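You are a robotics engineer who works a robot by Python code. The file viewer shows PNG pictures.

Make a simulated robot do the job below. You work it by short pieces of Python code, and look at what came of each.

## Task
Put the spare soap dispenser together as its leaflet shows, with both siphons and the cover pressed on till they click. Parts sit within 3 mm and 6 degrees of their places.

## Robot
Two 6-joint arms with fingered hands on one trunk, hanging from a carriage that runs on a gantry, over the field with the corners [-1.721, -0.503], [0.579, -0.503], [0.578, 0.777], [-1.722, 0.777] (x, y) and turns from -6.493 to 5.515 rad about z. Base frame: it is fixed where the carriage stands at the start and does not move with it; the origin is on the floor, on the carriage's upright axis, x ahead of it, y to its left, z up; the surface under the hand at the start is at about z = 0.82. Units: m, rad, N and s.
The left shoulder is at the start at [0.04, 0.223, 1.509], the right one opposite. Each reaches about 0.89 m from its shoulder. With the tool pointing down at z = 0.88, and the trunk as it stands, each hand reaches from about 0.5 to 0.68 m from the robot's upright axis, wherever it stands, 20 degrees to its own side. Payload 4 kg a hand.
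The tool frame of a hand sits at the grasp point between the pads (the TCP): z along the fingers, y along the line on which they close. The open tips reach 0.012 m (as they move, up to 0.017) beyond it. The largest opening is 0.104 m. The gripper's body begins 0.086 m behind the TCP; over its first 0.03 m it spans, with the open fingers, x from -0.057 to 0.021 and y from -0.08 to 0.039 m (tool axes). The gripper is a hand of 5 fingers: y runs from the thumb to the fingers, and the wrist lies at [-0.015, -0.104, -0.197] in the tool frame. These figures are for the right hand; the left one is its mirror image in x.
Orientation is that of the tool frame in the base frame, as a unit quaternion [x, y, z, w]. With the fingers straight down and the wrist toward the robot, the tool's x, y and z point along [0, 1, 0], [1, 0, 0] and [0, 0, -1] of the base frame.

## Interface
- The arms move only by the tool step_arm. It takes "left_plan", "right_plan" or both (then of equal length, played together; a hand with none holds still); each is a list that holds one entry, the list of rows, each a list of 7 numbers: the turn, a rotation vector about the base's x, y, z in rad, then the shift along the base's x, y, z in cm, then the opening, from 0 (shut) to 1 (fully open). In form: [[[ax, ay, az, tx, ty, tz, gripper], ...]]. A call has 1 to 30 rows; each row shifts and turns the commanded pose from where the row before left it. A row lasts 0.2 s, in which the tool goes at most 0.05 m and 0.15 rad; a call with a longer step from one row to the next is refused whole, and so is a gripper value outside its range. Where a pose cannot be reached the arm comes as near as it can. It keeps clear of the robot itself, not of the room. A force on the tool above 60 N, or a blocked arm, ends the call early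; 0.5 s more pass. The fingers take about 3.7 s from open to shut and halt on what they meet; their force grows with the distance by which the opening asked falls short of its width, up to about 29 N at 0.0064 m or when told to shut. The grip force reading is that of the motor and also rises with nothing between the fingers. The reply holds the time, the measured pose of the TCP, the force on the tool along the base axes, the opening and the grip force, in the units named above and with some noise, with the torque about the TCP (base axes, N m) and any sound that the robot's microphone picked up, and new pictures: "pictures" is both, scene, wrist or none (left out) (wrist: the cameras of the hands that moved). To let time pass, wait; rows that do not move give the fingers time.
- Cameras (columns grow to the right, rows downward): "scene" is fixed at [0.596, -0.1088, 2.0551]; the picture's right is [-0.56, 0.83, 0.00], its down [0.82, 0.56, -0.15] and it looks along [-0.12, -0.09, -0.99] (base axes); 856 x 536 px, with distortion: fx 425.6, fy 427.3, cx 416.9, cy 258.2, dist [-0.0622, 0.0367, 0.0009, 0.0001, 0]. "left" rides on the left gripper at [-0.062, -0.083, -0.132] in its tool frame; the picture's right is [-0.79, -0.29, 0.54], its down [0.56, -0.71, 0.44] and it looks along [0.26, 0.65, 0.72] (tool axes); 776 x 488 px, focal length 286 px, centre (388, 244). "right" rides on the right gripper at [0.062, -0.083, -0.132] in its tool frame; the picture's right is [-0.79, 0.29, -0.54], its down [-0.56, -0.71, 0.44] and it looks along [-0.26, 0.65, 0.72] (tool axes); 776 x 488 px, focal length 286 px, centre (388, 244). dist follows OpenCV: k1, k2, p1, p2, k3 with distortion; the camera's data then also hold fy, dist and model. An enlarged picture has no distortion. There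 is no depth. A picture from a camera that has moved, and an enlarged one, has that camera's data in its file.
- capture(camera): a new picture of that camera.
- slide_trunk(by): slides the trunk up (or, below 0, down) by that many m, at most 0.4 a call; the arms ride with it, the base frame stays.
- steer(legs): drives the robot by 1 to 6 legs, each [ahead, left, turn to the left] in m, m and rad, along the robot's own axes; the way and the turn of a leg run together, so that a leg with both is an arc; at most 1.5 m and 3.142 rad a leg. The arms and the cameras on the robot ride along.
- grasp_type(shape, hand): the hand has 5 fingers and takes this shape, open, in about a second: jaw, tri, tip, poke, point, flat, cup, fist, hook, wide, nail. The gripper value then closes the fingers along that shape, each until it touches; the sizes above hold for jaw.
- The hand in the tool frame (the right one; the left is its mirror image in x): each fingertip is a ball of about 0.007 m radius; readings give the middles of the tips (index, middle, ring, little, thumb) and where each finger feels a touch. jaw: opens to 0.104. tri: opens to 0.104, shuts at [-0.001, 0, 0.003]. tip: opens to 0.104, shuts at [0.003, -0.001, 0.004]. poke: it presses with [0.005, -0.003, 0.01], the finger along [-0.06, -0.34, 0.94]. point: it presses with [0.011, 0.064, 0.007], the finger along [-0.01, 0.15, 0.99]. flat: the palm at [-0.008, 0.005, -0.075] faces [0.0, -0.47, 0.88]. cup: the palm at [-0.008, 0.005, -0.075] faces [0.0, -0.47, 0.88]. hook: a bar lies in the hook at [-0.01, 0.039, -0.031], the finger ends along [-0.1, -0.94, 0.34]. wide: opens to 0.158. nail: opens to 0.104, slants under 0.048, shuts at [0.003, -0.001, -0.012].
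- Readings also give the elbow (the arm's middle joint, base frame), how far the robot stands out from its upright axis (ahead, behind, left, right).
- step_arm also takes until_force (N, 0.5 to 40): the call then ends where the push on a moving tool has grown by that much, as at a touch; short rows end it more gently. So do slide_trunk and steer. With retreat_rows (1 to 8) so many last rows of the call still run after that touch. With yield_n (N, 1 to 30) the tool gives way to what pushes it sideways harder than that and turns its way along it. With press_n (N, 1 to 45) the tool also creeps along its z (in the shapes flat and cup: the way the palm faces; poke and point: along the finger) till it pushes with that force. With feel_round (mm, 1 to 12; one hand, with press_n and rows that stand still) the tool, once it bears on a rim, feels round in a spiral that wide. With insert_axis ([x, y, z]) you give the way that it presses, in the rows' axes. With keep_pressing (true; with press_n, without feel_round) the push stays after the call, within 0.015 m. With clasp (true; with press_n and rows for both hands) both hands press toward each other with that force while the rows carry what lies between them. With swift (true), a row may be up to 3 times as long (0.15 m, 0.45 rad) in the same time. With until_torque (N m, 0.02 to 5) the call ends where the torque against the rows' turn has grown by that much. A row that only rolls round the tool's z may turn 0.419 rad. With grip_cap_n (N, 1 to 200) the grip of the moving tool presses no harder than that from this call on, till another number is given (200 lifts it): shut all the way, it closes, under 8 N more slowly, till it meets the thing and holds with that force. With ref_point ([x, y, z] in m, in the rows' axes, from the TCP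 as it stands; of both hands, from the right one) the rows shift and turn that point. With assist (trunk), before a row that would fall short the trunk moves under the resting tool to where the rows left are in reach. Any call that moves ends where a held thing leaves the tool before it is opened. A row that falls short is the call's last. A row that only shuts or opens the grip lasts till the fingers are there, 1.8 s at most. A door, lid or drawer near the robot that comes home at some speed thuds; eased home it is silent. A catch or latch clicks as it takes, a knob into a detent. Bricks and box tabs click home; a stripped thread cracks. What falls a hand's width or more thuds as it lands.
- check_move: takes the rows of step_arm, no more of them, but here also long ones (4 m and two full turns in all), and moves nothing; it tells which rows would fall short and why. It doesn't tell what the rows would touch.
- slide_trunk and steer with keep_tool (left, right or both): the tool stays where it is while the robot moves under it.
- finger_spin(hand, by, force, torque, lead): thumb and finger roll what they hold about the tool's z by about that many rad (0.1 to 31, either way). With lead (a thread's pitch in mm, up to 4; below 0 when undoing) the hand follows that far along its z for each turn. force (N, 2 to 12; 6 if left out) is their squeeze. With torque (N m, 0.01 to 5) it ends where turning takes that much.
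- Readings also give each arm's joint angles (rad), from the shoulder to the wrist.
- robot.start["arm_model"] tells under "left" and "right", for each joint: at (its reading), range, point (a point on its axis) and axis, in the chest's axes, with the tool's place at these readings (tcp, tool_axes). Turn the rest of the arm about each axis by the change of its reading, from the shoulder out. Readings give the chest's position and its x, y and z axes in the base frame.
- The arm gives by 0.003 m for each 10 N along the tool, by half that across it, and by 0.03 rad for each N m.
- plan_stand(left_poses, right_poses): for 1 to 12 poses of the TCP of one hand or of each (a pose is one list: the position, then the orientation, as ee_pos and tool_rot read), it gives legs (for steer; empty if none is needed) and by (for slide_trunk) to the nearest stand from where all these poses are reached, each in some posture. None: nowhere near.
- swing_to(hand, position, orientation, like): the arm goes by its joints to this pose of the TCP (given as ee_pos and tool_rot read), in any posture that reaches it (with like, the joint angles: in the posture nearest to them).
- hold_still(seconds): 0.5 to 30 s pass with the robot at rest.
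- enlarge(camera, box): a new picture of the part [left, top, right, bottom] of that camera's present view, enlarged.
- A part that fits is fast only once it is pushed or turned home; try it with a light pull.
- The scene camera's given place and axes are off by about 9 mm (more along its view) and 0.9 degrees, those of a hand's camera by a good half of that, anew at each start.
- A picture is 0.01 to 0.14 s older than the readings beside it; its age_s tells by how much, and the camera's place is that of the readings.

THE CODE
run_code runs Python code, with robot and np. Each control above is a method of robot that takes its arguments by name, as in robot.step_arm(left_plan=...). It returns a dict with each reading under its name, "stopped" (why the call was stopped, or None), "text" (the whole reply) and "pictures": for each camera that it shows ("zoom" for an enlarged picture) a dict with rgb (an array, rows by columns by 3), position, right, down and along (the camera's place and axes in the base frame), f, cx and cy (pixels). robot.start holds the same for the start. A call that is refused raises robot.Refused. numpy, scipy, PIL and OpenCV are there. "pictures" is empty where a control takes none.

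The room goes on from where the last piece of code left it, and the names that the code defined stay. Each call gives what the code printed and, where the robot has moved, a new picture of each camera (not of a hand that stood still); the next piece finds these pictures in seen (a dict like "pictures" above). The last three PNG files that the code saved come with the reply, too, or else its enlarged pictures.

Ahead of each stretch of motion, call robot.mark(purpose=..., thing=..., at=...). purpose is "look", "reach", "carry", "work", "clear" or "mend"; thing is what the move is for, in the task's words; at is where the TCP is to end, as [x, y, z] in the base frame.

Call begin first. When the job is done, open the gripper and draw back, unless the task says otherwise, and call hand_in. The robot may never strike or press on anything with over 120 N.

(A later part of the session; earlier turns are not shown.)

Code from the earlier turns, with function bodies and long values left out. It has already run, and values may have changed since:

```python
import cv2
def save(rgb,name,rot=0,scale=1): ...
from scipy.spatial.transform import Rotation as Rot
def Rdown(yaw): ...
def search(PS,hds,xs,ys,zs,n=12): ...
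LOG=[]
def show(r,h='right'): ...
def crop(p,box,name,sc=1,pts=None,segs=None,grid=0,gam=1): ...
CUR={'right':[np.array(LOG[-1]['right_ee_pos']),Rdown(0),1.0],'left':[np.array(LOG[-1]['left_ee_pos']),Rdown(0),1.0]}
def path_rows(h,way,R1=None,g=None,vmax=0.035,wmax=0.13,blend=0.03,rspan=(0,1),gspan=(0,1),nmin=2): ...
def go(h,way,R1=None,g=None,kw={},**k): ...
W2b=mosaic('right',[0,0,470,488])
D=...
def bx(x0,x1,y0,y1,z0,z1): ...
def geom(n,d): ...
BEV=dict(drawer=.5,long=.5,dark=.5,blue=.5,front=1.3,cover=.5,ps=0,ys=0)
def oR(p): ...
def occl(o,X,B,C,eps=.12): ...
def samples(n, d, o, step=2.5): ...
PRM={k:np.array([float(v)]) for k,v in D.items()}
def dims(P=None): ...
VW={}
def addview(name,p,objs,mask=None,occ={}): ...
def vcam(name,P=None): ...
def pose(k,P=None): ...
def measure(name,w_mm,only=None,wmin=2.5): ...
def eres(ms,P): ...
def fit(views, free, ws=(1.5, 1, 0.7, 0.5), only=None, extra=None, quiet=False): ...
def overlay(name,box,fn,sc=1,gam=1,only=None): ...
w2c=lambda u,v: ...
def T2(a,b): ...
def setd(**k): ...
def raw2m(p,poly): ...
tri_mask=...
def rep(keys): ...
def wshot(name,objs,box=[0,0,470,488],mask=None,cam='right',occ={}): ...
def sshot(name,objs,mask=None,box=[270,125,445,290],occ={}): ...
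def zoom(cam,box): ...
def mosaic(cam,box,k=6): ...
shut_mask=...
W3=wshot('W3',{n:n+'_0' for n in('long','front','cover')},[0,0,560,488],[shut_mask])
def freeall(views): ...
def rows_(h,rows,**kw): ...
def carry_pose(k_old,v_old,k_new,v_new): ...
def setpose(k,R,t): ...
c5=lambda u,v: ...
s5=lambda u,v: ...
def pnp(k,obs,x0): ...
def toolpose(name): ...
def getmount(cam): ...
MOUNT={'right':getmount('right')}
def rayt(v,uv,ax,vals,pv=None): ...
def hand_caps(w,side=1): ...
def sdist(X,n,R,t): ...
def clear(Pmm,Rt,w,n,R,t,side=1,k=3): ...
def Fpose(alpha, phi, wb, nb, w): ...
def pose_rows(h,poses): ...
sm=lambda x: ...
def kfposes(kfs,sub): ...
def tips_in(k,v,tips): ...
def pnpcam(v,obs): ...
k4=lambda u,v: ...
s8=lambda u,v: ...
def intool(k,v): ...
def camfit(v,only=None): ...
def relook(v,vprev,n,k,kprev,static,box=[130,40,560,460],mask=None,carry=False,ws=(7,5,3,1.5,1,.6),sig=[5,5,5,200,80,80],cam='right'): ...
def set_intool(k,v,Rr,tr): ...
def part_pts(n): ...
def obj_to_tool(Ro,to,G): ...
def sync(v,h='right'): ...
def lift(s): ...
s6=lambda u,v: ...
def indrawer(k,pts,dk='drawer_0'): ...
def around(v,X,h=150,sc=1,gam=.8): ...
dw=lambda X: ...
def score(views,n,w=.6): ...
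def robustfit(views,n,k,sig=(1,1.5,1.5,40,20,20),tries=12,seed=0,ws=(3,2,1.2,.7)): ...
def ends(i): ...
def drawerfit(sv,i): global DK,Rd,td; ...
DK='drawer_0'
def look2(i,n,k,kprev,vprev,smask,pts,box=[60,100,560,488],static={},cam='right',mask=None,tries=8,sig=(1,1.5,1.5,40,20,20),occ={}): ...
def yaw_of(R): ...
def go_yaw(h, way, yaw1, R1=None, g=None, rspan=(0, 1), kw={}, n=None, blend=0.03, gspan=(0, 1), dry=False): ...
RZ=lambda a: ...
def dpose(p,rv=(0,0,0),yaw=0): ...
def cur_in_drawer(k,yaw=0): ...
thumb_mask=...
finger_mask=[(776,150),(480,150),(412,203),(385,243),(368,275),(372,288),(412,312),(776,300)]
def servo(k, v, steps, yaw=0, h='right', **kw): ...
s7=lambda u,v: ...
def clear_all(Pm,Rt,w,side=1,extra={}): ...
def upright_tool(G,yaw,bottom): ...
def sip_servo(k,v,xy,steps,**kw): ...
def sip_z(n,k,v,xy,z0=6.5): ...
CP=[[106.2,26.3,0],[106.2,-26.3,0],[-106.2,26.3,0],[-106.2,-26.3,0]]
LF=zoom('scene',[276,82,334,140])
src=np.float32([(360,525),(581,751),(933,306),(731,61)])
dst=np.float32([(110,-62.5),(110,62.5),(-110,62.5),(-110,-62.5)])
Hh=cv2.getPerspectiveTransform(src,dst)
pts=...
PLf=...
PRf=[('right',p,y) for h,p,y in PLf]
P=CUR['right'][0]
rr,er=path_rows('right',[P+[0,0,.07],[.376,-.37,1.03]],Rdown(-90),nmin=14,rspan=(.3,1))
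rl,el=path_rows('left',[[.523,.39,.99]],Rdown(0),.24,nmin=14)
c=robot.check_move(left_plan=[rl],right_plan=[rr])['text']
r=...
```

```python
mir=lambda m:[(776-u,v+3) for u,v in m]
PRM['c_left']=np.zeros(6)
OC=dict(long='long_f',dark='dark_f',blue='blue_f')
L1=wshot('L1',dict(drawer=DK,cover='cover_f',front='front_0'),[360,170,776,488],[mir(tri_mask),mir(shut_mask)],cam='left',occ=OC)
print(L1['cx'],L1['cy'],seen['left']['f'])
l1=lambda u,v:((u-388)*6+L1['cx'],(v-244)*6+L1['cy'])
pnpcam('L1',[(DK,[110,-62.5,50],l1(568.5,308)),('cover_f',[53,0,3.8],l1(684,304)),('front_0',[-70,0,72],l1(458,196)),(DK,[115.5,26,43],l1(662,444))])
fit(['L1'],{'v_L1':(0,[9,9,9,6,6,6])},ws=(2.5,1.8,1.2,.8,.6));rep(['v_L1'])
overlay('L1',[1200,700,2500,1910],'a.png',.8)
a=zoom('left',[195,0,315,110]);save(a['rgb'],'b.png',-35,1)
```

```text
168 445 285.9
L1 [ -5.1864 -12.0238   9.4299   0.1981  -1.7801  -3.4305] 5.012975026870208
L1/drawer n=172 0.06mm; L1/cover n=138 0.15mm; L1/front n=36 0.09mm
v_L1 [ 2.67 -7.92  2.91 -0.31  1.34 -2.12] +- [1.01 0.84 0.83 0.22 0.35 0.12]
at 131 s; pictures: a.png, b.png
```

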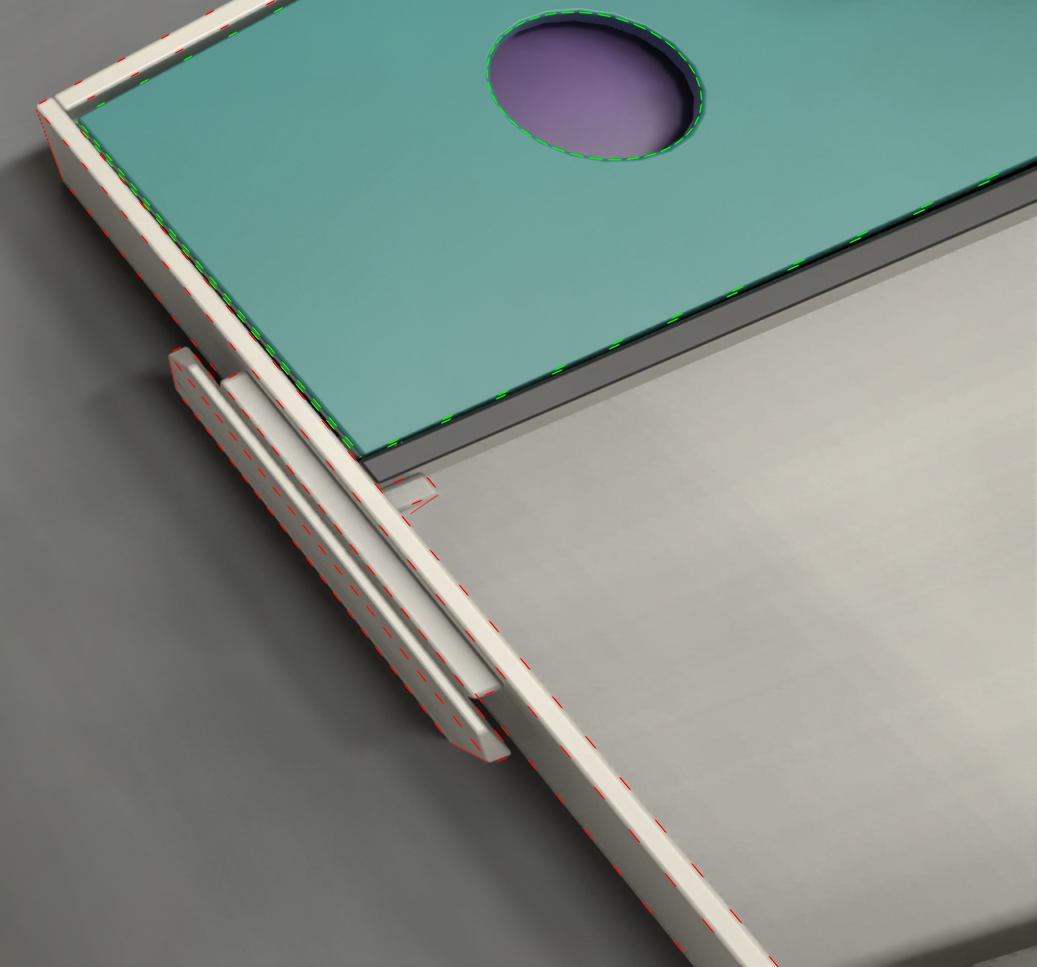

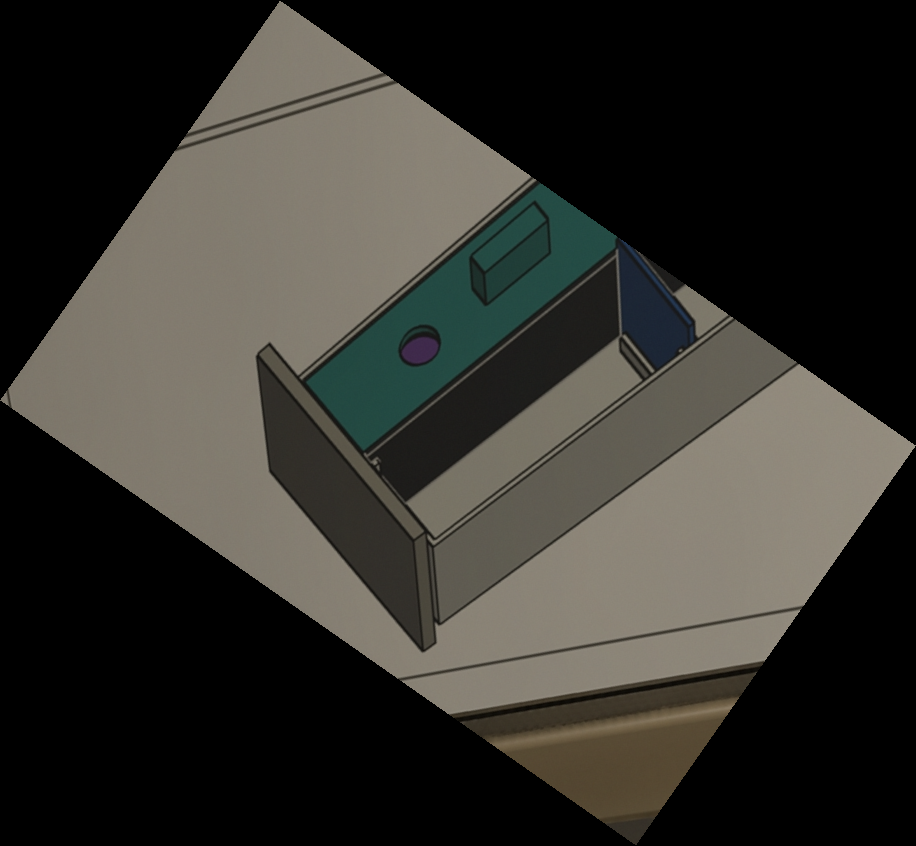

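```python
PRM['c_left']=PRM['v_L1'].copy();PRM['v_L1']=np.zeros(6);MOUNT['left']=getmount('left');print(MOUNT['left'])
MOUNT['left']=(MOUNT['left'][0],(MOUNT['left'][1]+3*getmount('right')[1]*[-1,1,1])/4)
BEV['front']=2.0;setd(fT=8,fL=140,fH=72)
fit(['S0','W2','W3','W5','W23','L1'],{'front_0':[2,2,1,20,0,20],'fT':(8,.15),'fL':(140,.3),'fH':1},ws=(1,.7,.5),only=['front']);rep(['front_0','fT','fL','fH'])
CUR['left']=[np.array(LOG[-1]['left_ee_pos']),Rdown(-90),.24]
Rk,tk=pose('front_0');Rg=Rdown(-90)@Rot.from_rotvec([-.04,0,0]).as_matrix()
Pg=(tk+[0,0,dims()['fH']-12]-Rg@[1,-1,3.5])/1000;print(Pg)
robot.mark(purpose='reach',thing='front panel',at=Pg.round(4).tolist())
r=go_yaw('left',[[Pg[0],Pg[1],.926],Pg],-90,Rg,blend=.018);print(r['left_fingertips'])
L2=wshot('L2',dict(front='front_0'),[200,150,776,488],[mir(tri_mask),mir(shut_mask)],cam='left')
fit(['L2'],{'v_L2':(0,[2,2,2,1.5,1.5,1.5])},ws=(2.5,1.5,1,.6));rep(['v_L2']);tips_in('front_0','L2',r['left_fingertips']);G=intool('front_0','L2')
overlay('L2',[0,0,3456,2030],'a.png',.3)
```

```text
(array([[-0.7878,  0.5588,  0.2591],
       [-0.2874, -0.7056,  0.6477],
       [ 0.5448,  0.4358,  0.7165]]), array([-0.0615, -0.0826, -0.1327]))
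S0/front n=112 0.28mm; W2/front n=95 0.08mm; W3/front n=31 0.04mm; W5/front n=71 0.09mm; W23/front n=70 0.04mm; L1/front n=31 0.09mm
front_0 [ 569.22 -559.41    5.86   -1.26    0.      2.69] +- [0.05 0.11 0.71 1.9  0.   0.77]
fT [7.74] +- [0.07]
fL [139.81] +- [0.07]
fH [72.06] +- [0.71]
[ 0.5682 -0.5603  0.8905]
t 133.2 stopped: None | ee_pos=[0.5679, -0.5605, 0.8905] tool_rot=[1.0, 0.0, 0.001, 0.021] force=[-0.6, 0.2, -0.7] torque=[-0.01, -0.01, 0.0] grip_width=0.0245 finger_force=0.0
    left joints allow a turn about the tool's z of [1.222, -2.094]
   >> ["left joints allow a turn about the tool's z of: [1.222, -2.094]"]
[[-0.0071, 0.0186, 0.0037], [0.0107, 0.0194, 0.004], [0.0263, -0.0077, -0.0555], [0.0421, -0.0097, -0.0619], [-0.0001, -0.0211, 0.0031]]
L2/front n=46 0.15mm
v_L2 [ 0.53  1.32 -0.94 -0.54  0.75 -0.95] +- [1.93 1.78 1.75 0.54 0.32 1.34]
tips in front_0 [[-9.2, -19.4, 62.4], [8.6, -20.3, 62.1], [-2.0, 20.3, 61.5]]
front_0 in tool: origin [ 2.2 -3.2 65.3] x axis [ 1.    -0.005 -0.002] z axis [-0.002  0.037 -0.999]
at 133 s; pictures: scene, left, a.png
```

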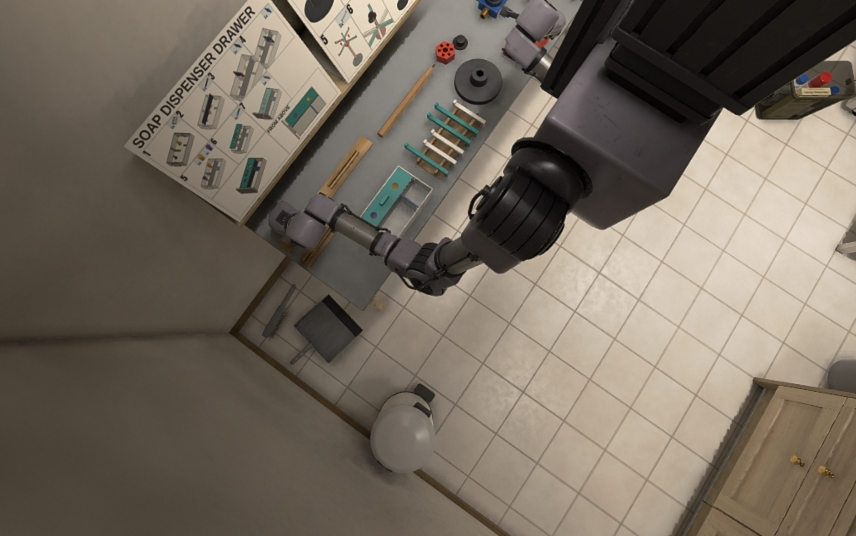

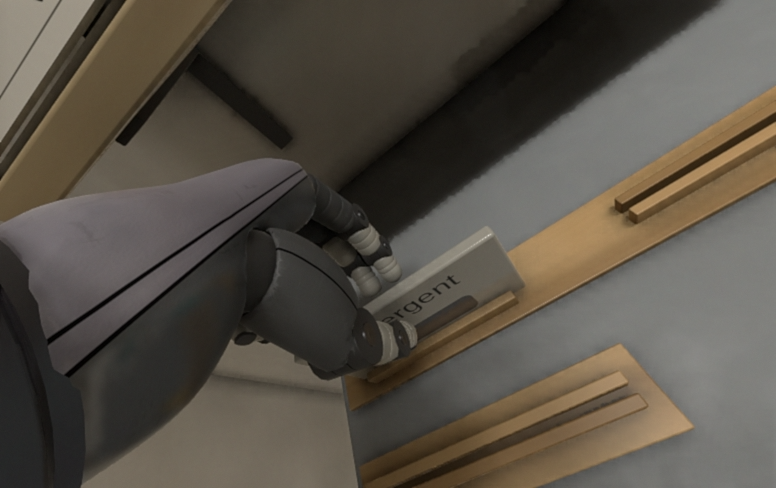

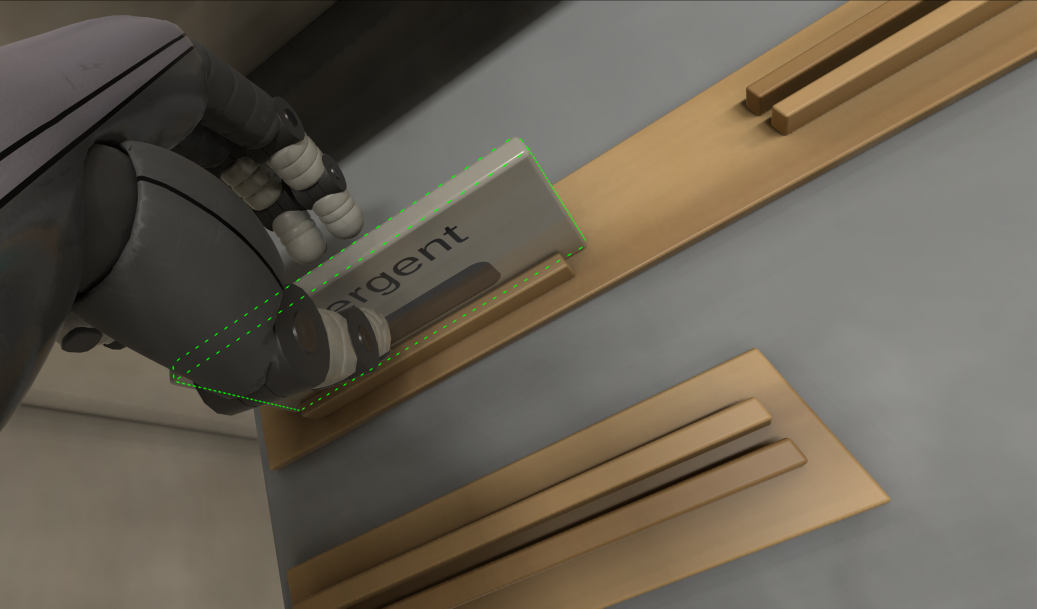

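```python
r=rows_('left',[[0,0,0,0.05,0,-.15,.2],[0,0,0,0,0,0,0]],grip_cap_n=6);print(r['left_fingertips'])
ok=r.get('left_touch') and r['left_touch'][4] is not None and r['left_finger_force']>3
LM=[mir(thumb_mask),mir(finger_mask),mir(shut_mask)]
if ok:
    robot.mark(purpose='carry',thing='front panel',at=[0.497,-0.361,0.884])
    r=go('left',[CUR['left'][0]+[0,0,.022]],vmax=.009,kw=dict(until_force=5));print(r['left_fingertips'])
    L3=wshot('L3',dict(front='front_1'),[260,190,600,420],LM,cam='left')
    PRM['v_L3']=PRM['v_L2'].copy();carry_pose('front_0','L2','front_1','L3')
    robustfit(['L3'],'front','front_1',sig=(.7,1,.7,25,15,15),tries=8);G=intool('front_1','L3');rep(['front_1']);tips_in('front_1','L3',r['left_fingertips'])
    overlay('L3',[0,0,2040,1380],'a.png',.55)
```

```text
t 135.2 stopped: None | ee_pos=[0.5696, -0.5601, 0.889] tool_rot=[1.0, 0.0, 0.001, 0.021] force=[-0.2, 0.2, -0.1] torque=[-0.02, 0.01, 0.02] grip_width=0.0053 finger_force=5.9
    left_touch [[-0.0058, 0.0038, 0.0051], [0.0091, 0.0031, 0.0026], None, None, [0.0005, -0.0042, 0.0028]]
    left joints allow a turn about the tool's z of [1.222, -2.094]
   >> ["left joints allow a turn about the tool's z of: [1.222, -2.094]"]
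[[-0.0062, 0.0091, 0.0038], [0.0099, 0.0095, 0.0038], [0.0258, -0.0071, -0.059], [0.042, -0.0098, -0.0647], [0.0002, -0.0098, 0.0028]]
t 136.5 stopped: None | ee_pos=[0.5691, -0.5613, 0.9113] tool_rot=[1.0, 0.0, 0.001, 0.021] force=[0.2, -0.9, -0.7] torque=[0.0, 0.0, -0.02] grip_width=0.0046 finger_force=5.9
    left_touch [[-0.006, 0.0033, 0.0033], [0.0102, 0.0028, 0.003], None, None, [-0.0005, -0.0048, 0.0033]]
    left joints allow a turn about the tool's z of [1.396, -2.269]
   >> ["left joints allow a turn about the tool's z of: [1.396, -2.269]"]
[[-0.0062, 0.0091, 0.0038], [0.0099, 0.0095, 0.0038], [0.0272, -0.0053, -0.0657], [0.043, -0.0082, -0.0699], [0.0002, -0.0098, 0.0028]]
scores [30, 30, 30, 30, 30, 30, 30, 26]
L3/front n=69 0.04mm
front_1 in tool: origin [ 1.3 -1.3 68.2] x axis [ 1.    -0.026 -0.011] z axis [-0.009  0.077 -0.997]
front_1 [ 571.29 -562.15   22.36   37.06  -10.     24.78] +- [0.13 0.59 1.32 6.27 2.48 2.73]
tips in front_1 [[-7.0, -5.3, 65.1], [9.1, -6.1, 64.9], [-0.1, 13.4, 64.5]]
at 136 s; pictures: scene, left, a.png
```

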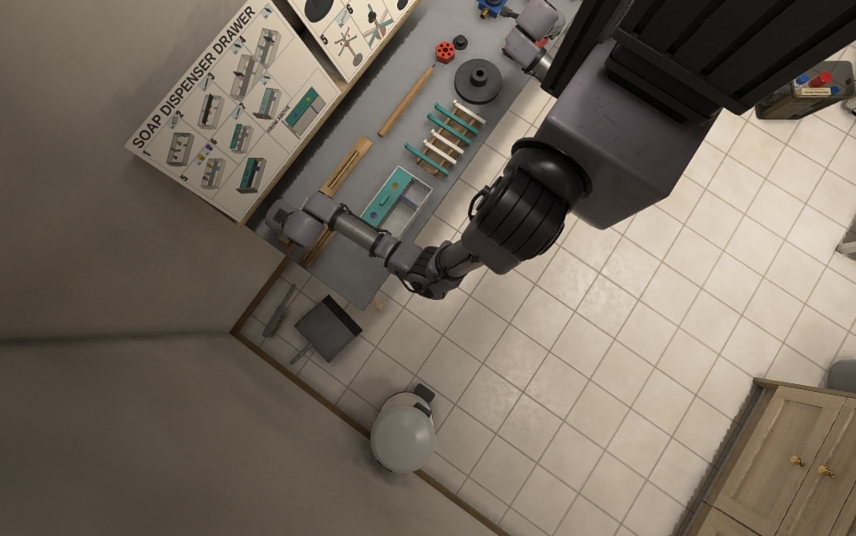

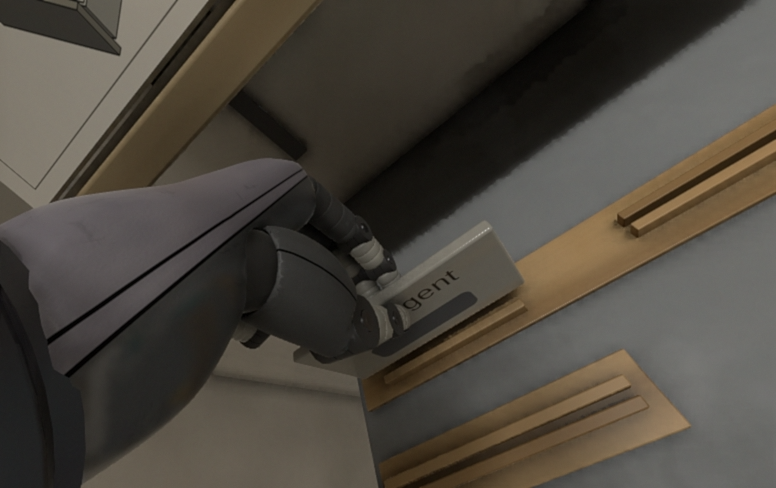

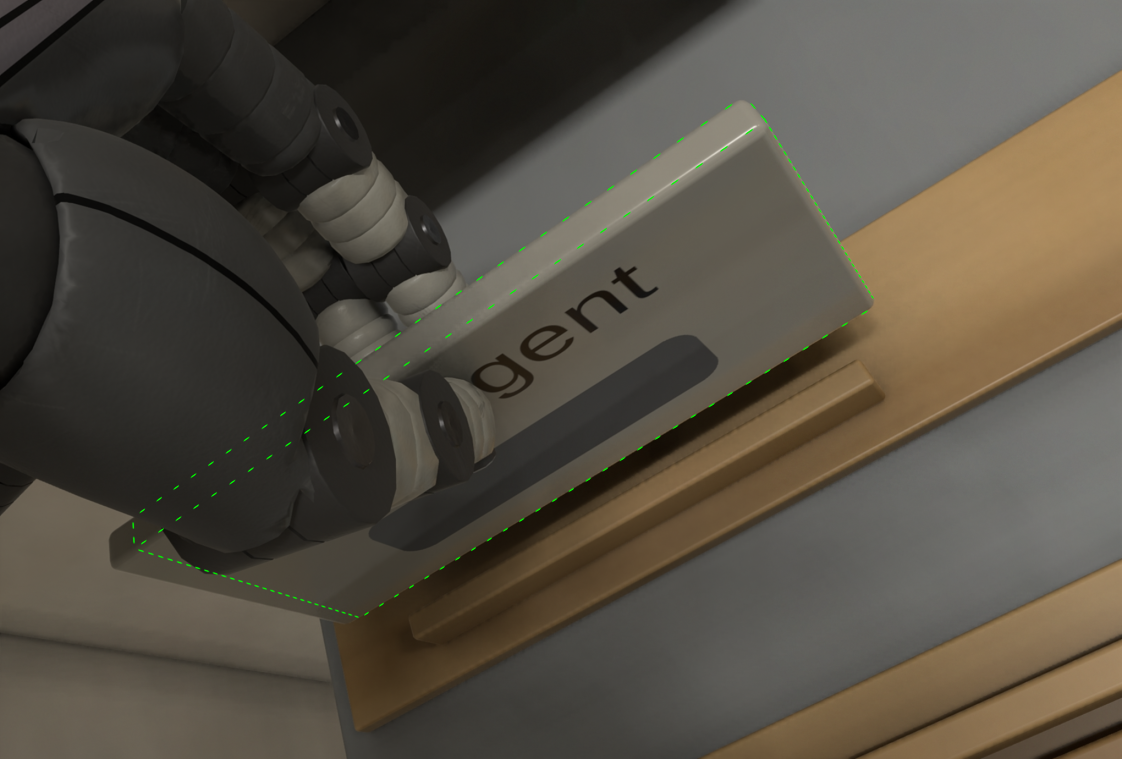

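```python
q3=lambda u,v:(260+u/.55/6,190+v/.55/6)
LM=[[(0,150),(300,150)]+[q3(u,v) for u,v in [(360,80),(460,230),(470,278),(345,352),(390,372),(465,368),(502,410),(502,470),(400,520),(330,550),(205,583),(160,540),(120,512),(0,490)]]+[(230,360),(90,488),(0,488)]]
VW['L3']['mask']=[raw2m(L3,m) for m in LM]
carry_pose('front_0','L2','front_1','L3');PRM['front_1'][2]+=3
robustfit(['L3'],'front','front_1',sig=(1,1.5,1.5,25,15,15),tries=12);G=intool('front_1','L3');rep(['front_1']);tips_in('front_1','L3',r['left_fingertips'])
overlay('L3',[0,0,2040,1380],'a.png',.45)
```

```text
scores [43, 43, 43, 43, 43, 43, 43, 43, 43, 43, 43, 36]
L3/front n=122 0.07mm
front_1 in tool: origin [ 1.5 -3.7 62.1] x axis [ 1.    -0.024 -0.007] z axis [-0.006  0.046 -0.999]
front_1 [ 571.48 -559.57   28.33    6.82   -5.81   22.26] +- [0.1  0.09 0.14 1.56 2.04 1.41]
tips in front_1 [[-7.5, -9.9, 58.9], [8.5, -10.7, 58.8], [-0.7, 8.9, 59.0]]
at 136 s; pictures: a.png
```

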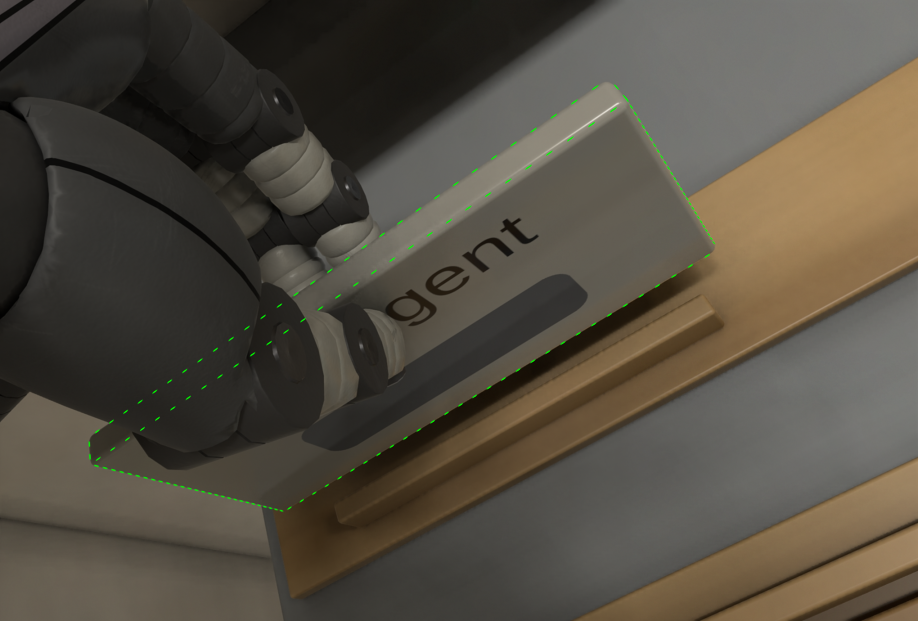

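```python
Pn,Rn=obj_to_tool(*dpose([121.6,0,54],yaw=-90),G);P=CUR['left'][0]
r=go_yaw('left',[[.562,-.47,.945],Pn+[.002,0,.009],Pn],-180,Rn,rspan=(.08,.93),blend=.04);print(r['left_fingertips'])
OC2=dict(long='long_f',blue='blue_f')
L4=wshot('L4',dict(drawer=DK,cover='cover_f',front='front_2'),[260,100,660,440],LM,cam='left',occ=OC2)
SL4=sshot('SL4',dict(drawer=DK,cover='cover_f',front='front_2'),occ=OC2)
carry_pose('front_1','L3','front_2','L4');camfit('L4',['drawer','cover']);carry_pose('front_1','L3','front_2','L4')
overlay('L4',[0,0,2400,2040],'a.png',.45);overlay('SL4',[430,480,830,900],'b.png',2)
```

```text
t 139.9 stopped: None | ee_pos=[0.4971, -0.361, 0.9382] tool_rot=[-0.698, 0.715, 0.018, -0.017] force=[0.3, 1.4, -0.5] torque=[-0.01, 0.04, 0.0] grip_width=0.0049 finger_force=5.8
    left_touch [[-0.006, 0.0029, 0.004], [0.0099, 0.003, 0.0031], None, None, [0.0003, -0.0048, 0.0032]]
    left joints allow a turn about the tool's z of [0.524, -3.84]
   >> ["left joints allow a turn about the tool's z of: [0.524, -3.84]"]
[[-0.0062, 0.0091, 0.0038], [0.0102, 0.0083, 0.0041], [0.0272, -0.0053, -0.0657], [0.043, -0.0082, -0.0699], [0.0002, -0.0098, 0.0028]]
L4/drawer n=218 0.10mm; L4/cover n=19 0.21mm
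v_L4 [ 6.64 -5.4  -2.91  3.84  2.39  1.21] +- [0.94 1.11 0.8  0.36 0.33 0.12]
at 140 s; pictures: scene, left, a.png, b.png
```

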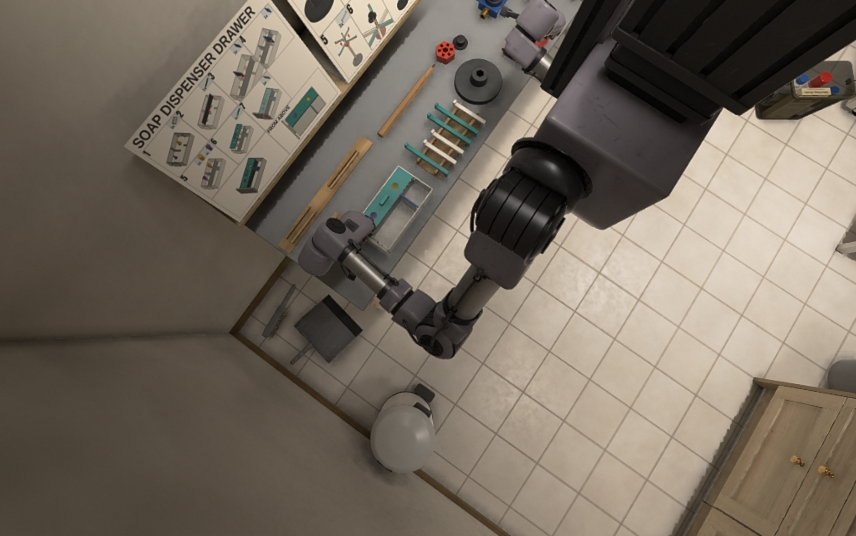

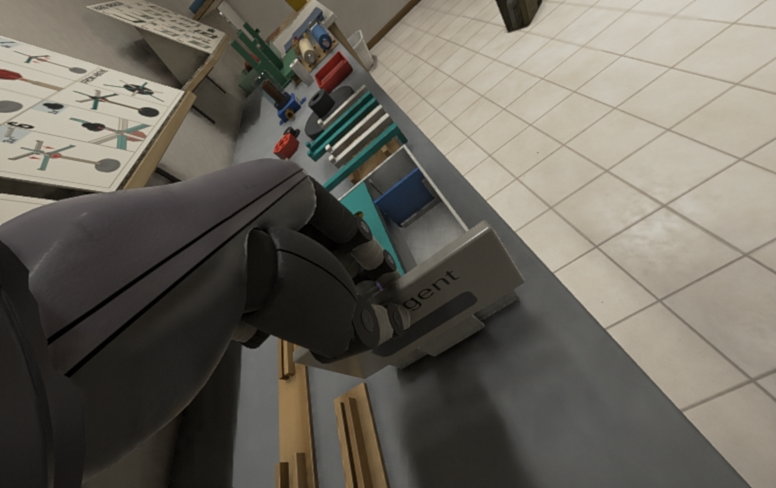

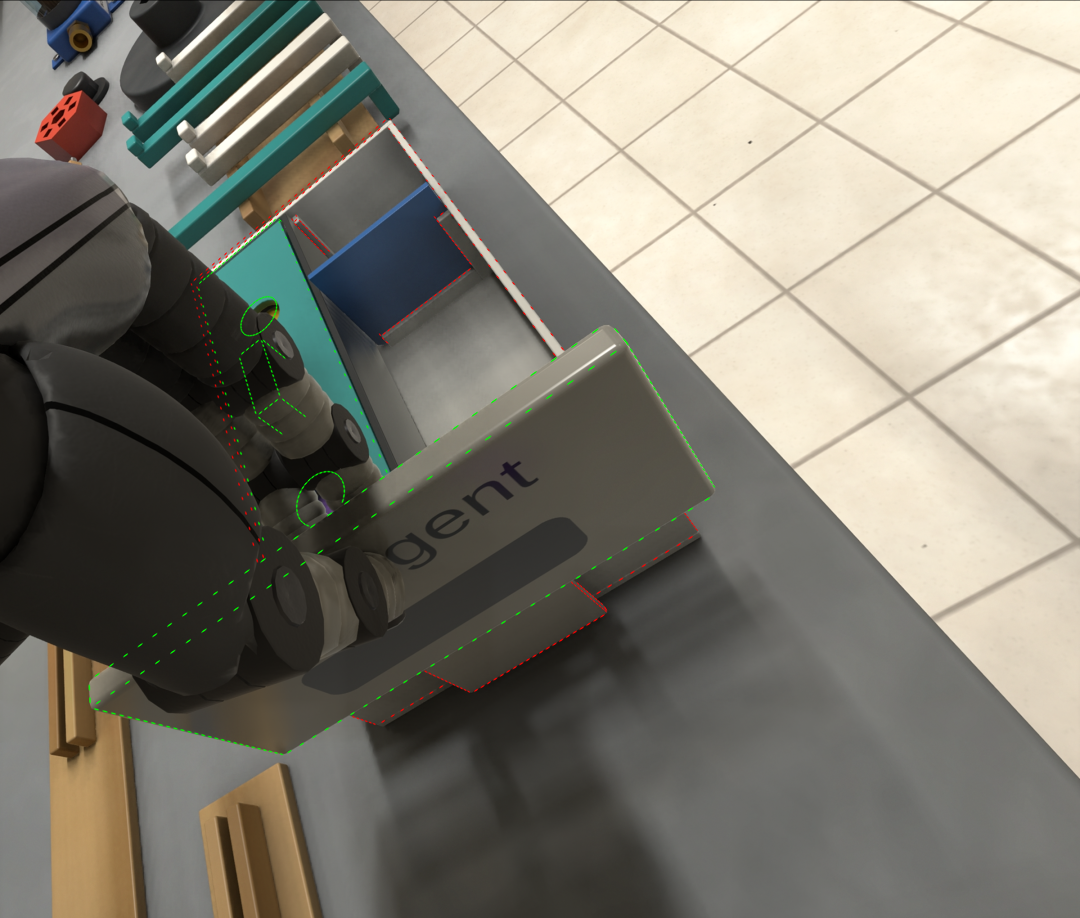

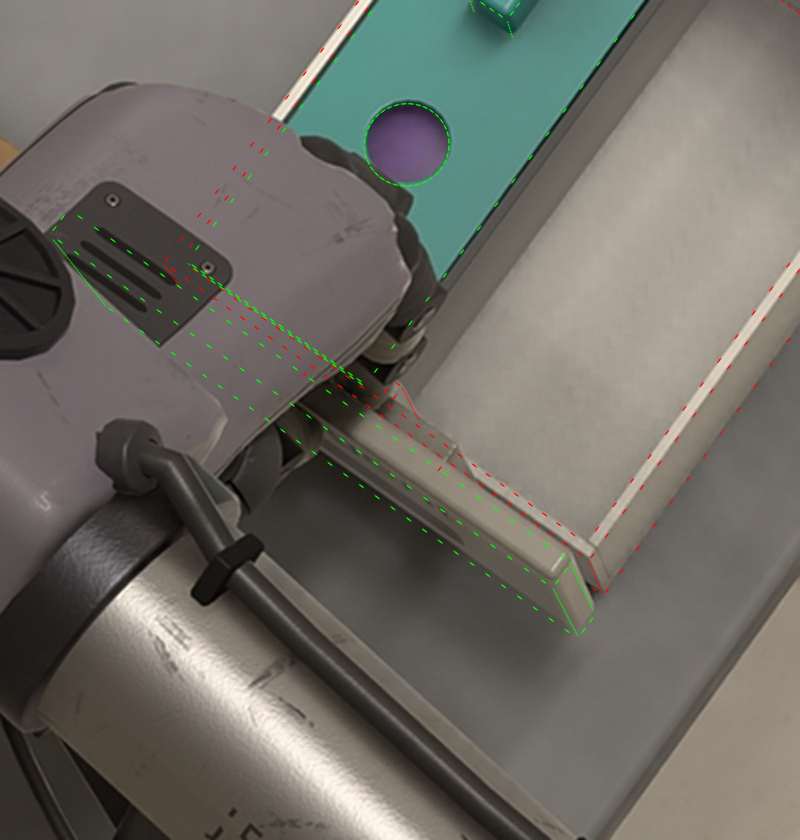

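```python
_geom=geom
D.update(tb=1,sw=30.8,sd=6.5,sh=50);setd(tb=1,sw=30.8,sd=6.5,sh=50)
def geom(n,d):
    B,C=_geom(n,d)
    if n=='drawer': B[-2:,2]=d['tb']
    if n=='front': B=np.vstack([B,bx(-d['sw'],d['sw'],-d['fT']/2-d['sd'],-d['fT']/2,0,d['sh'])])
    return B,C
sL=lambda u,v:(430+u/2,480+v/2)
mL=[[sL(u,v) for u,v in [(-100,200),(110,70),(200,80),(285,122),(350,140),(420,195),(420,240),(448,285),(435,360),(390,405),(335,430),(325,455),(255,520),(560,800),(620,900),(-100,900)]]]
VW['SL4']['mask']=mL
dk=drawerfit('SL4',50)
for v in('L1','L4'):VW[v]['objs']['drawer']=dk
fit(['SL4'],{'cover_f':[1,1,0,0,0,10]},ws=(1,.6),only=['cover']);indrawer('cover_f',CP,DK)
PRM['v_L4']*=0
fit(['L1','L4','S0','SL4','S19'],{'c_left':(0,[8,8,8,5,5,5]),'v_L1':(0,[1.5]*3+[.7]*3),'v_L4':(0,[1.5]*3+[.7]*3),'tb':3},ws=(2,1.5,1,.7,.5),only=['drawer','cover']);rep(['c_left','v_L1','v_L4','tb'])
carry_pose('front_1','L3','front_2','L4')
FP=[[26,-4,0],[-26,-4,0],[0,-4,72]]
fit(['L4'],{'front_2':[3,3,3,50,50,50]},ws=(1.5,1,.6),only=['front']);indrawer('front_2',FP,DK)
robustfit(['L4','SL4'],'front','front_2',sig=(.7,.7,.7,10,10,10),tries=6);indrawer('front_2',FP,DK);G=intool('front_2','L4')
a=overlay('SL4',[570,640,750,820],None,4);b=overlay('L4',[700,1000,1700,1700],None,720/700,gam=.6);save(np.hstack([a[:718],b[:718]]),'a.png')
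```

```text
drawer moved [-1.12 -0.17  0.    0.    0.   -1.83]
SL4/cover n=194 0.18mm
cover_f in drawer: [[105.94, -5.61, 45.23], [106.33, -58.2, 45.2], [-106.46, -7.18, 45.38], [-106.07, -59.78, 45.35]] rot [0.6 0.7 7.4]
L1/drawer n=171 0.04mm; L1/cover n=137 0.14mm; L4/drawer n=225 0.05mm; L4/cover n=32 0.13mm; S0/drawer n=909 0.07mm; S0/cover n=260 0.13mm; SL4/drawer n=323 0.09mm; SL4/cover n=193 0.18mm; S19/drawer n=767 0.09mm
c_left [ 2.87 -4.97  2.79 -0.68  0.48 -1.88] +- [1.36 1.33 1.19 0.54 0.56 0.51]
v_L1 [ 0.09  0.31 -0.36 -0.08  0.44  0.06] +- [1.23 1.23 1.14 0.52 0.53 0.51]
v_L4 [ 0.01 -0.49  0.45  0.06 -0.43 -0.1 ] +- [1.22 1.23 1.14 0.52 0.53 0.51]
tb [3.76] +- [0.2]
L4/front n=120 0.04mm
front_2 in drawer: [[118.4, -24.24, 54.92], [118.56, 27.76, 55.03], [118.5, 1.6, 126.98]] rot [    1.4     2.  -1573.9]
scores [72, 72, 72, 72, 72, 71]
L4/front n=118 0.05mm; SL4/front n=70 0.06mm
front_2 in drawer: [[118.36, -24.3, 54.82], [118.47, 27.7, 54.9], [118.34, 1.6, 126.86]] rot [    1.9     0.3 -1572.9]
front_2 in tool: origin [ 0.7 -3.1 61.8] x axis [ 1.    -0.023 -0.003] z axis [-0.002  0.048 -0.999]
at 140 s; pictures: a.png
```

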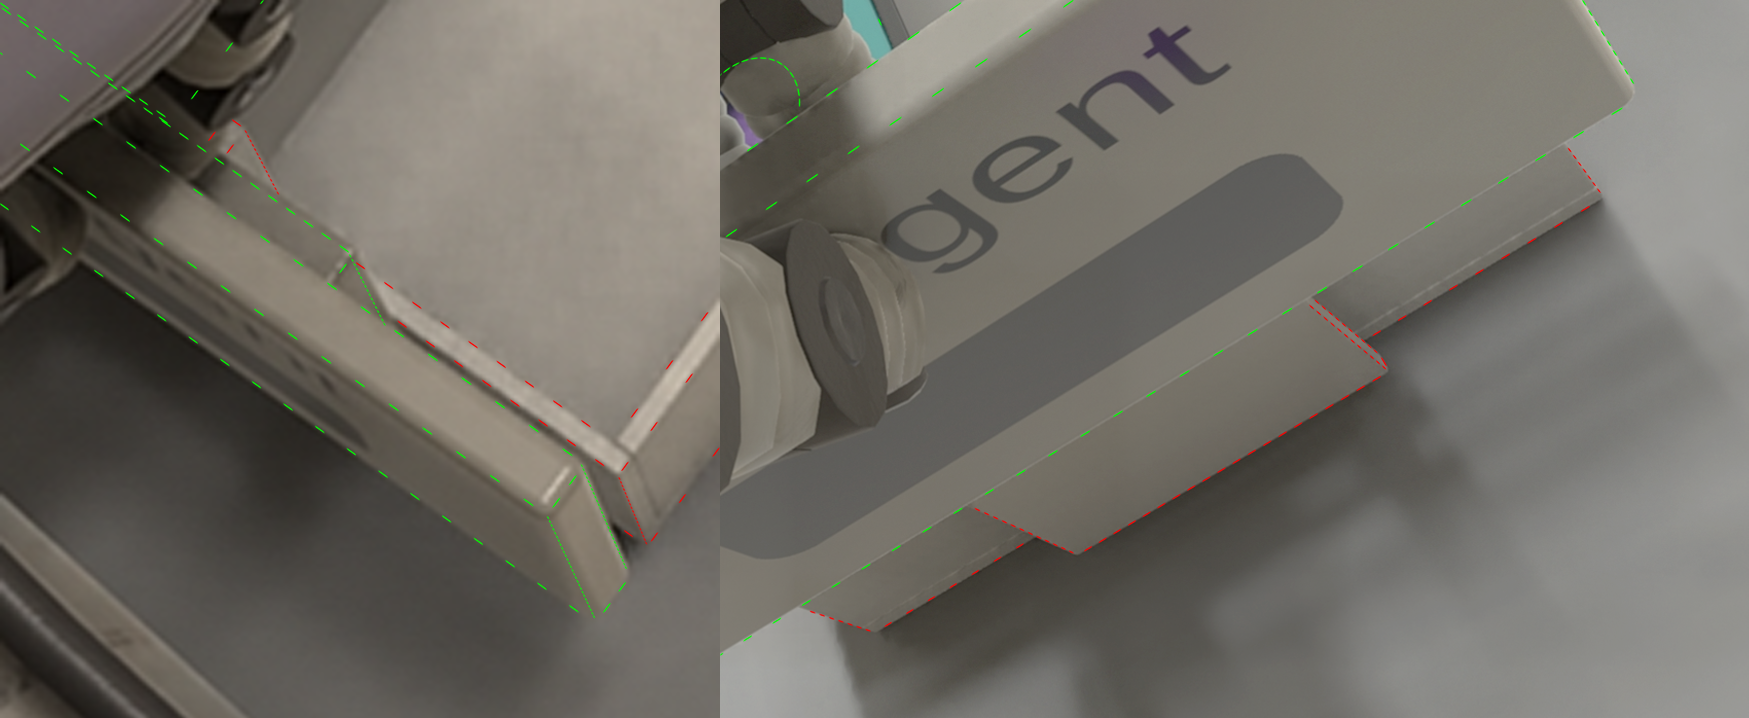

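```python
def lookL(i,k,kprev,vprev,tries=4,sig=(.4,.4,.5,8,8,8)):
    v,s_='L%d'%i,'SL%d'%i
    wshot(v,dict(front=k),[260,60,660,440],LM,cam='left',occ={**OC2,'cover':'cover_f'});carry_pose(kprev,vprev,k,v)
    sshot(s_,dict(front=k),mL,occ={**OC2,'cover':'cover_f'})
    VW[v]['objs']['drawer']=drawerfit(s_,50+i)
    fit([v],{'v_'+v:(0,[2,2,2,1.2,1.2,1.2])},ws=(2.5,1.8,1.2,.8,.6),only=['drawer']);rep(['v_'+v]);carry_pose(kprev,vprev,k,v)
    robustfit([v,s_],'front',k,tries=tries,sig=sig);indrawer(k,FP,DK);return intool(k,v)
TGT=([121.5,0],[0,0,0])
r=servo('front_2','L4',[(.4,54),(.85,52.5),(1,50.5),(1,48.5),(1,47.3)],-90,h='left',until_force=3)
G=lookL(5,'front_3','front_2','L4')
save(np.zeros((8,8,3)),'a.png')
```

```text
sync [0.8 0.7 0.5] [-2.5  0.4 -3.2]
front_2 in tool: origin [ 0.7 -3.1 61.8] x axis [ 1.    -0.023 -0.003] z axis [-0.002  0.048 -0.999]
t 141.1 stopped: None | ee_pos=[0.4961, -0.3627, 0.9288] tool_rot=[-0.699, 0.715, 0.018, -0.017] force=[-0.8, -0.1, -0.7] torque=[-0.02, 0.05, -0.01] grip_width=0.0049 finger_force=6.0
    left_touch [[-0.0058, 0.0035, 0.0043], [0.0095, 0.0024, 0.0025], None, None, [-0.0003, -0.0048, 0.0029]]
    left joints allow a turn about the tool's z of [0.524, -3.84]
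   >> ["left joints allow a turn about the tool's z of: [0.524, -3.84]"]
drawer moved [-1.11 -0.17  0.    0.    0.   -1.76]
L5/drawer n=229 0.05mm
v_L5 [-1.78  0.6   1.11 -0.42 -0.45 -1.14] +- [0.77 0.92 0.64 0.29 0.26 0.11]
scores [69, 69, 69, 69]
L5/front n=116 0.07mm; SL5/front n=70 0.10mm
front_3 in drawer: [[118.18, -25.89, 47.39], [118.18, 26.11, 47.44], [118.05, 0.05, 119.42]] rot [    2.     -0.8 -1570.8]
front_3 in tool: origin [ 0.7 -3.1 61.8] x axis [ 1.    -0.024 -0.004] z axis [-0.003  0.048 -0.999]
at 141 s; pictures: scene, left, a.png
```

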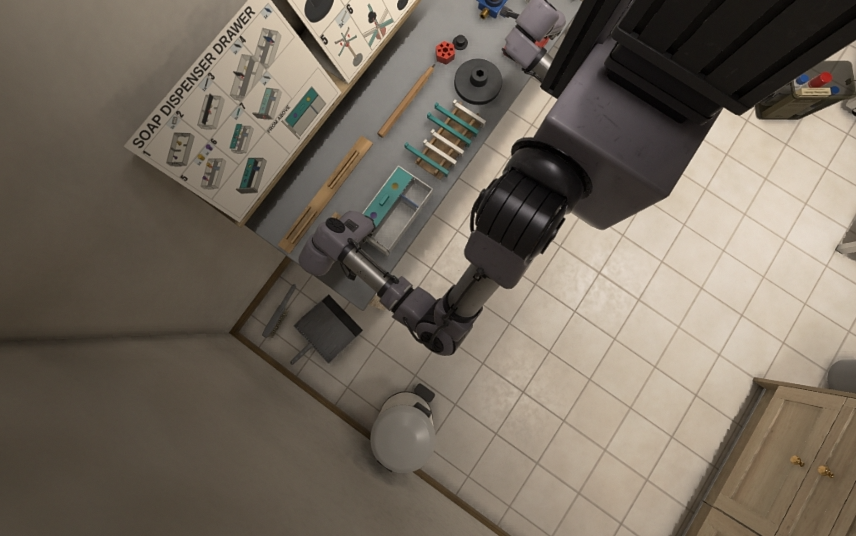

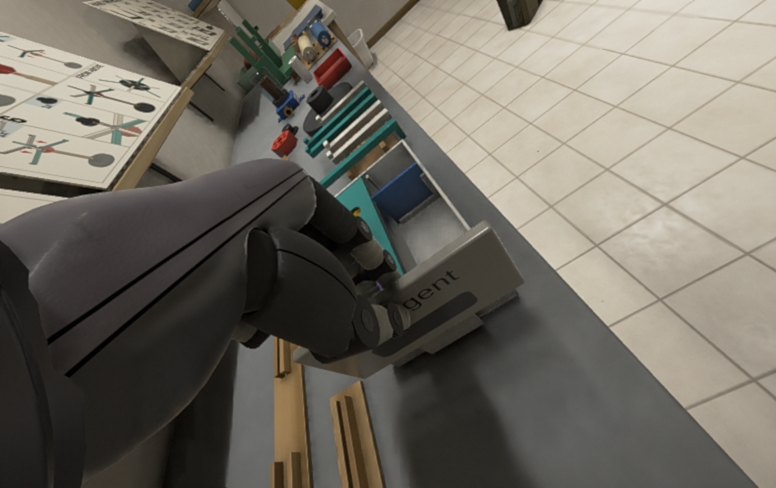

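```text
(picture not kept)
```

```python
TGT=([121.4,0],[0,0,0])
r=servo('front_3','L5',[(.7,47.1),(1,46.5),(1,45.3),(1,43.7),(1,41.7),(1,39.5)],-90,h='left',until_force=2.5)
G=lookL(6,'front_4','front_3','L5',tries=5,sig=(.4,.4,1,12,12,8))
save(np.zeros((8,8,3)),'a.png')
```

```text
sync [0.6 0.1 0.2] [ 1.8 -1.6 -0.1]
front_3 in tool: origin [ 0.7 -3.1 61.8] x axis [ 1.    -0.024 -0.004] z axis [-0.003  0.048 -0.999]
t 142.7 stopped: None | ee_pos=[0.4956, -0.3614, 0.9211] tool_rot=[-0.698, 0.715, 0.018, -0.017] force=[0.4, -1.1, -1.1] torque=[0.04, -0.02, 0.0] grip_width=0.0049 finger_force=5.2
    left_touch [[-0.0052, 0.0033, 0.0037], [0.0101, 0.0026, 0.0031], None, None, [0.0008, -0.0053, 0.0025]]
    left joints allow a turn about the tool's z of [0.524, -3.84]
   >> ["left joints allow a turn about the tool's z of: [0.524, -3.84]"]
drawer moved [-1.09 -0.17  0.    0.    0.   -1.87]
L6/drawer n=218 0.05mm
v_L6 [-0.91  0.96 -0.03  0.95 -0.31 -2.36] +- [0.81 0.93 0.64 0.29 0.27 0.13]
scores [68, 68, 68, 68, 68]
L6/front n=119 0.07mm; SL6/front n=69 0.08mm
front_4 in drawer: [[117.31, -26.01, 39.08], [117.24, 25.99, 39.0], [116.83, 0.11, 111.04]] rot [    3.6    -6.2 -1569.5]
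front_4 in tool: origin [ 0.8 -3.4 61.8] x axis [ 1.    -0.025 -0.006] z axis [-0.005  0.053 -0.999]
at 143 s; pictures: scene, left, a.png
```

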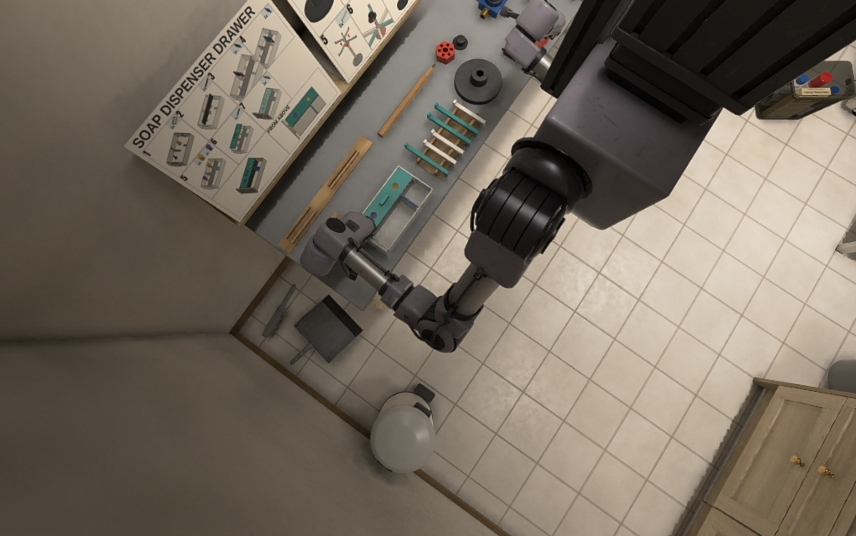

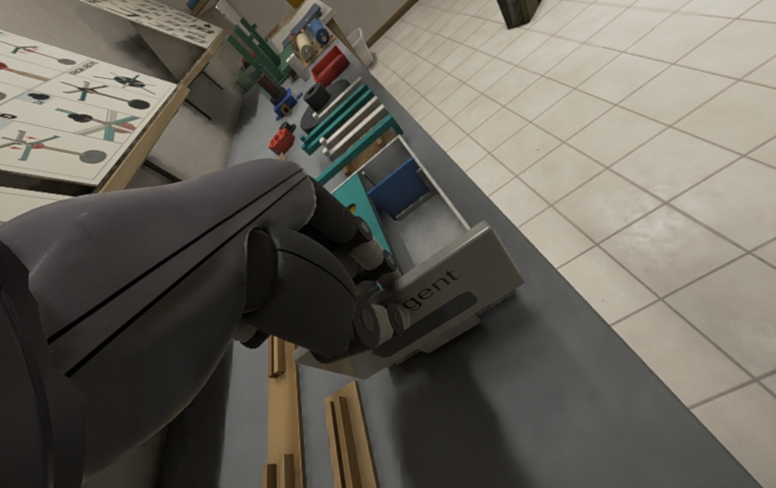

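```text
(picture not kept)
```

```python
r=servo('front_4','L6',[(.5,36.5),(1,32),(1,27),(1,22),(1,17),(1,12),(1,8),(1,5),(1,2.5),(1,.7),(1,-.8),(1,-2)],-90,h='left',until_force=5)
G=lookL(7,'front_5','front_4','L6',tries=6,sig=(.4,.4,1,12,12,8))
overlay('SL7',[430,480,830,900],'a.png',1.6)
```

```text
sync [-0.5  0.1 -0.5] [-0.1 -1.4 -0.6]
front_4 in tool: origin [ 0.8 -3.4 61.8] x axis [ 1.    -0.025 -0.006] z axis [-0.005  0.053 -0.999]
t 145.9 stopped: stopped in row 12 (left hand): the force on the tool changed by as much as was asked; the commanded pose now lies on the row's line, as far along as the tool got | ee_pos=[0.497, -0.3633, 0.8829] tool_rot=[-0.698, 0.716, 0.023, -0.017] force=[-0.7, 0.6, 1.8] torque=[-0.01, -0.03, 0.0] grip_width=0.005 finger_force=5.9
    left_touch [[-0.0066, 0.0033, 0.0033], [0.0101, 0.0024, 0.0025], None, None, [0.0004, -0.0053, 0.0035]]
    left joints allow a turn about the tool's z of [0.698, -4.189]
    stopped in row 12 (left hand) the force on the tool changed by as much as was asked; the commanded pose now lies on the row's line, as far along as the tool got
   >> ["left joints allow a turn about the tool's z of: [0.698, -4.189]", "stopped in row 12 (left hand): the force on the tool changed by as much as was asked; the commanded pose now lies on the row's line, as far along as the tool got"]
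drawer moved [-1.07 -0.2   0.    0.    0.   -2.29]
L7/drawer n=157 0.06mm
v_L7 [-1.77 -0.17 -0.3   1.06 -0.01 -0.84] +- [1.07 1.18 0.91 0.36 0.33 0.36]
scores [74, 74, 74, 74, 74, 74]
L7/front n=122 0.07mm; SL7/front n=85 0.17mm
front_5 in drawer: [[117.14, -26.07, 0.14], [117.12, 25.93, 0.29], [117.58, -0.27, 72.21]] rot [   -2.7     7.2 -1570.4]
front_5 in tool: origin [ 1.  -3.  61.4] x axis [ 1.    -0.024 -0.009] z axis [-0.008  0.045 -0.999]
at 146 s; pictures: scene, left, a.png
```

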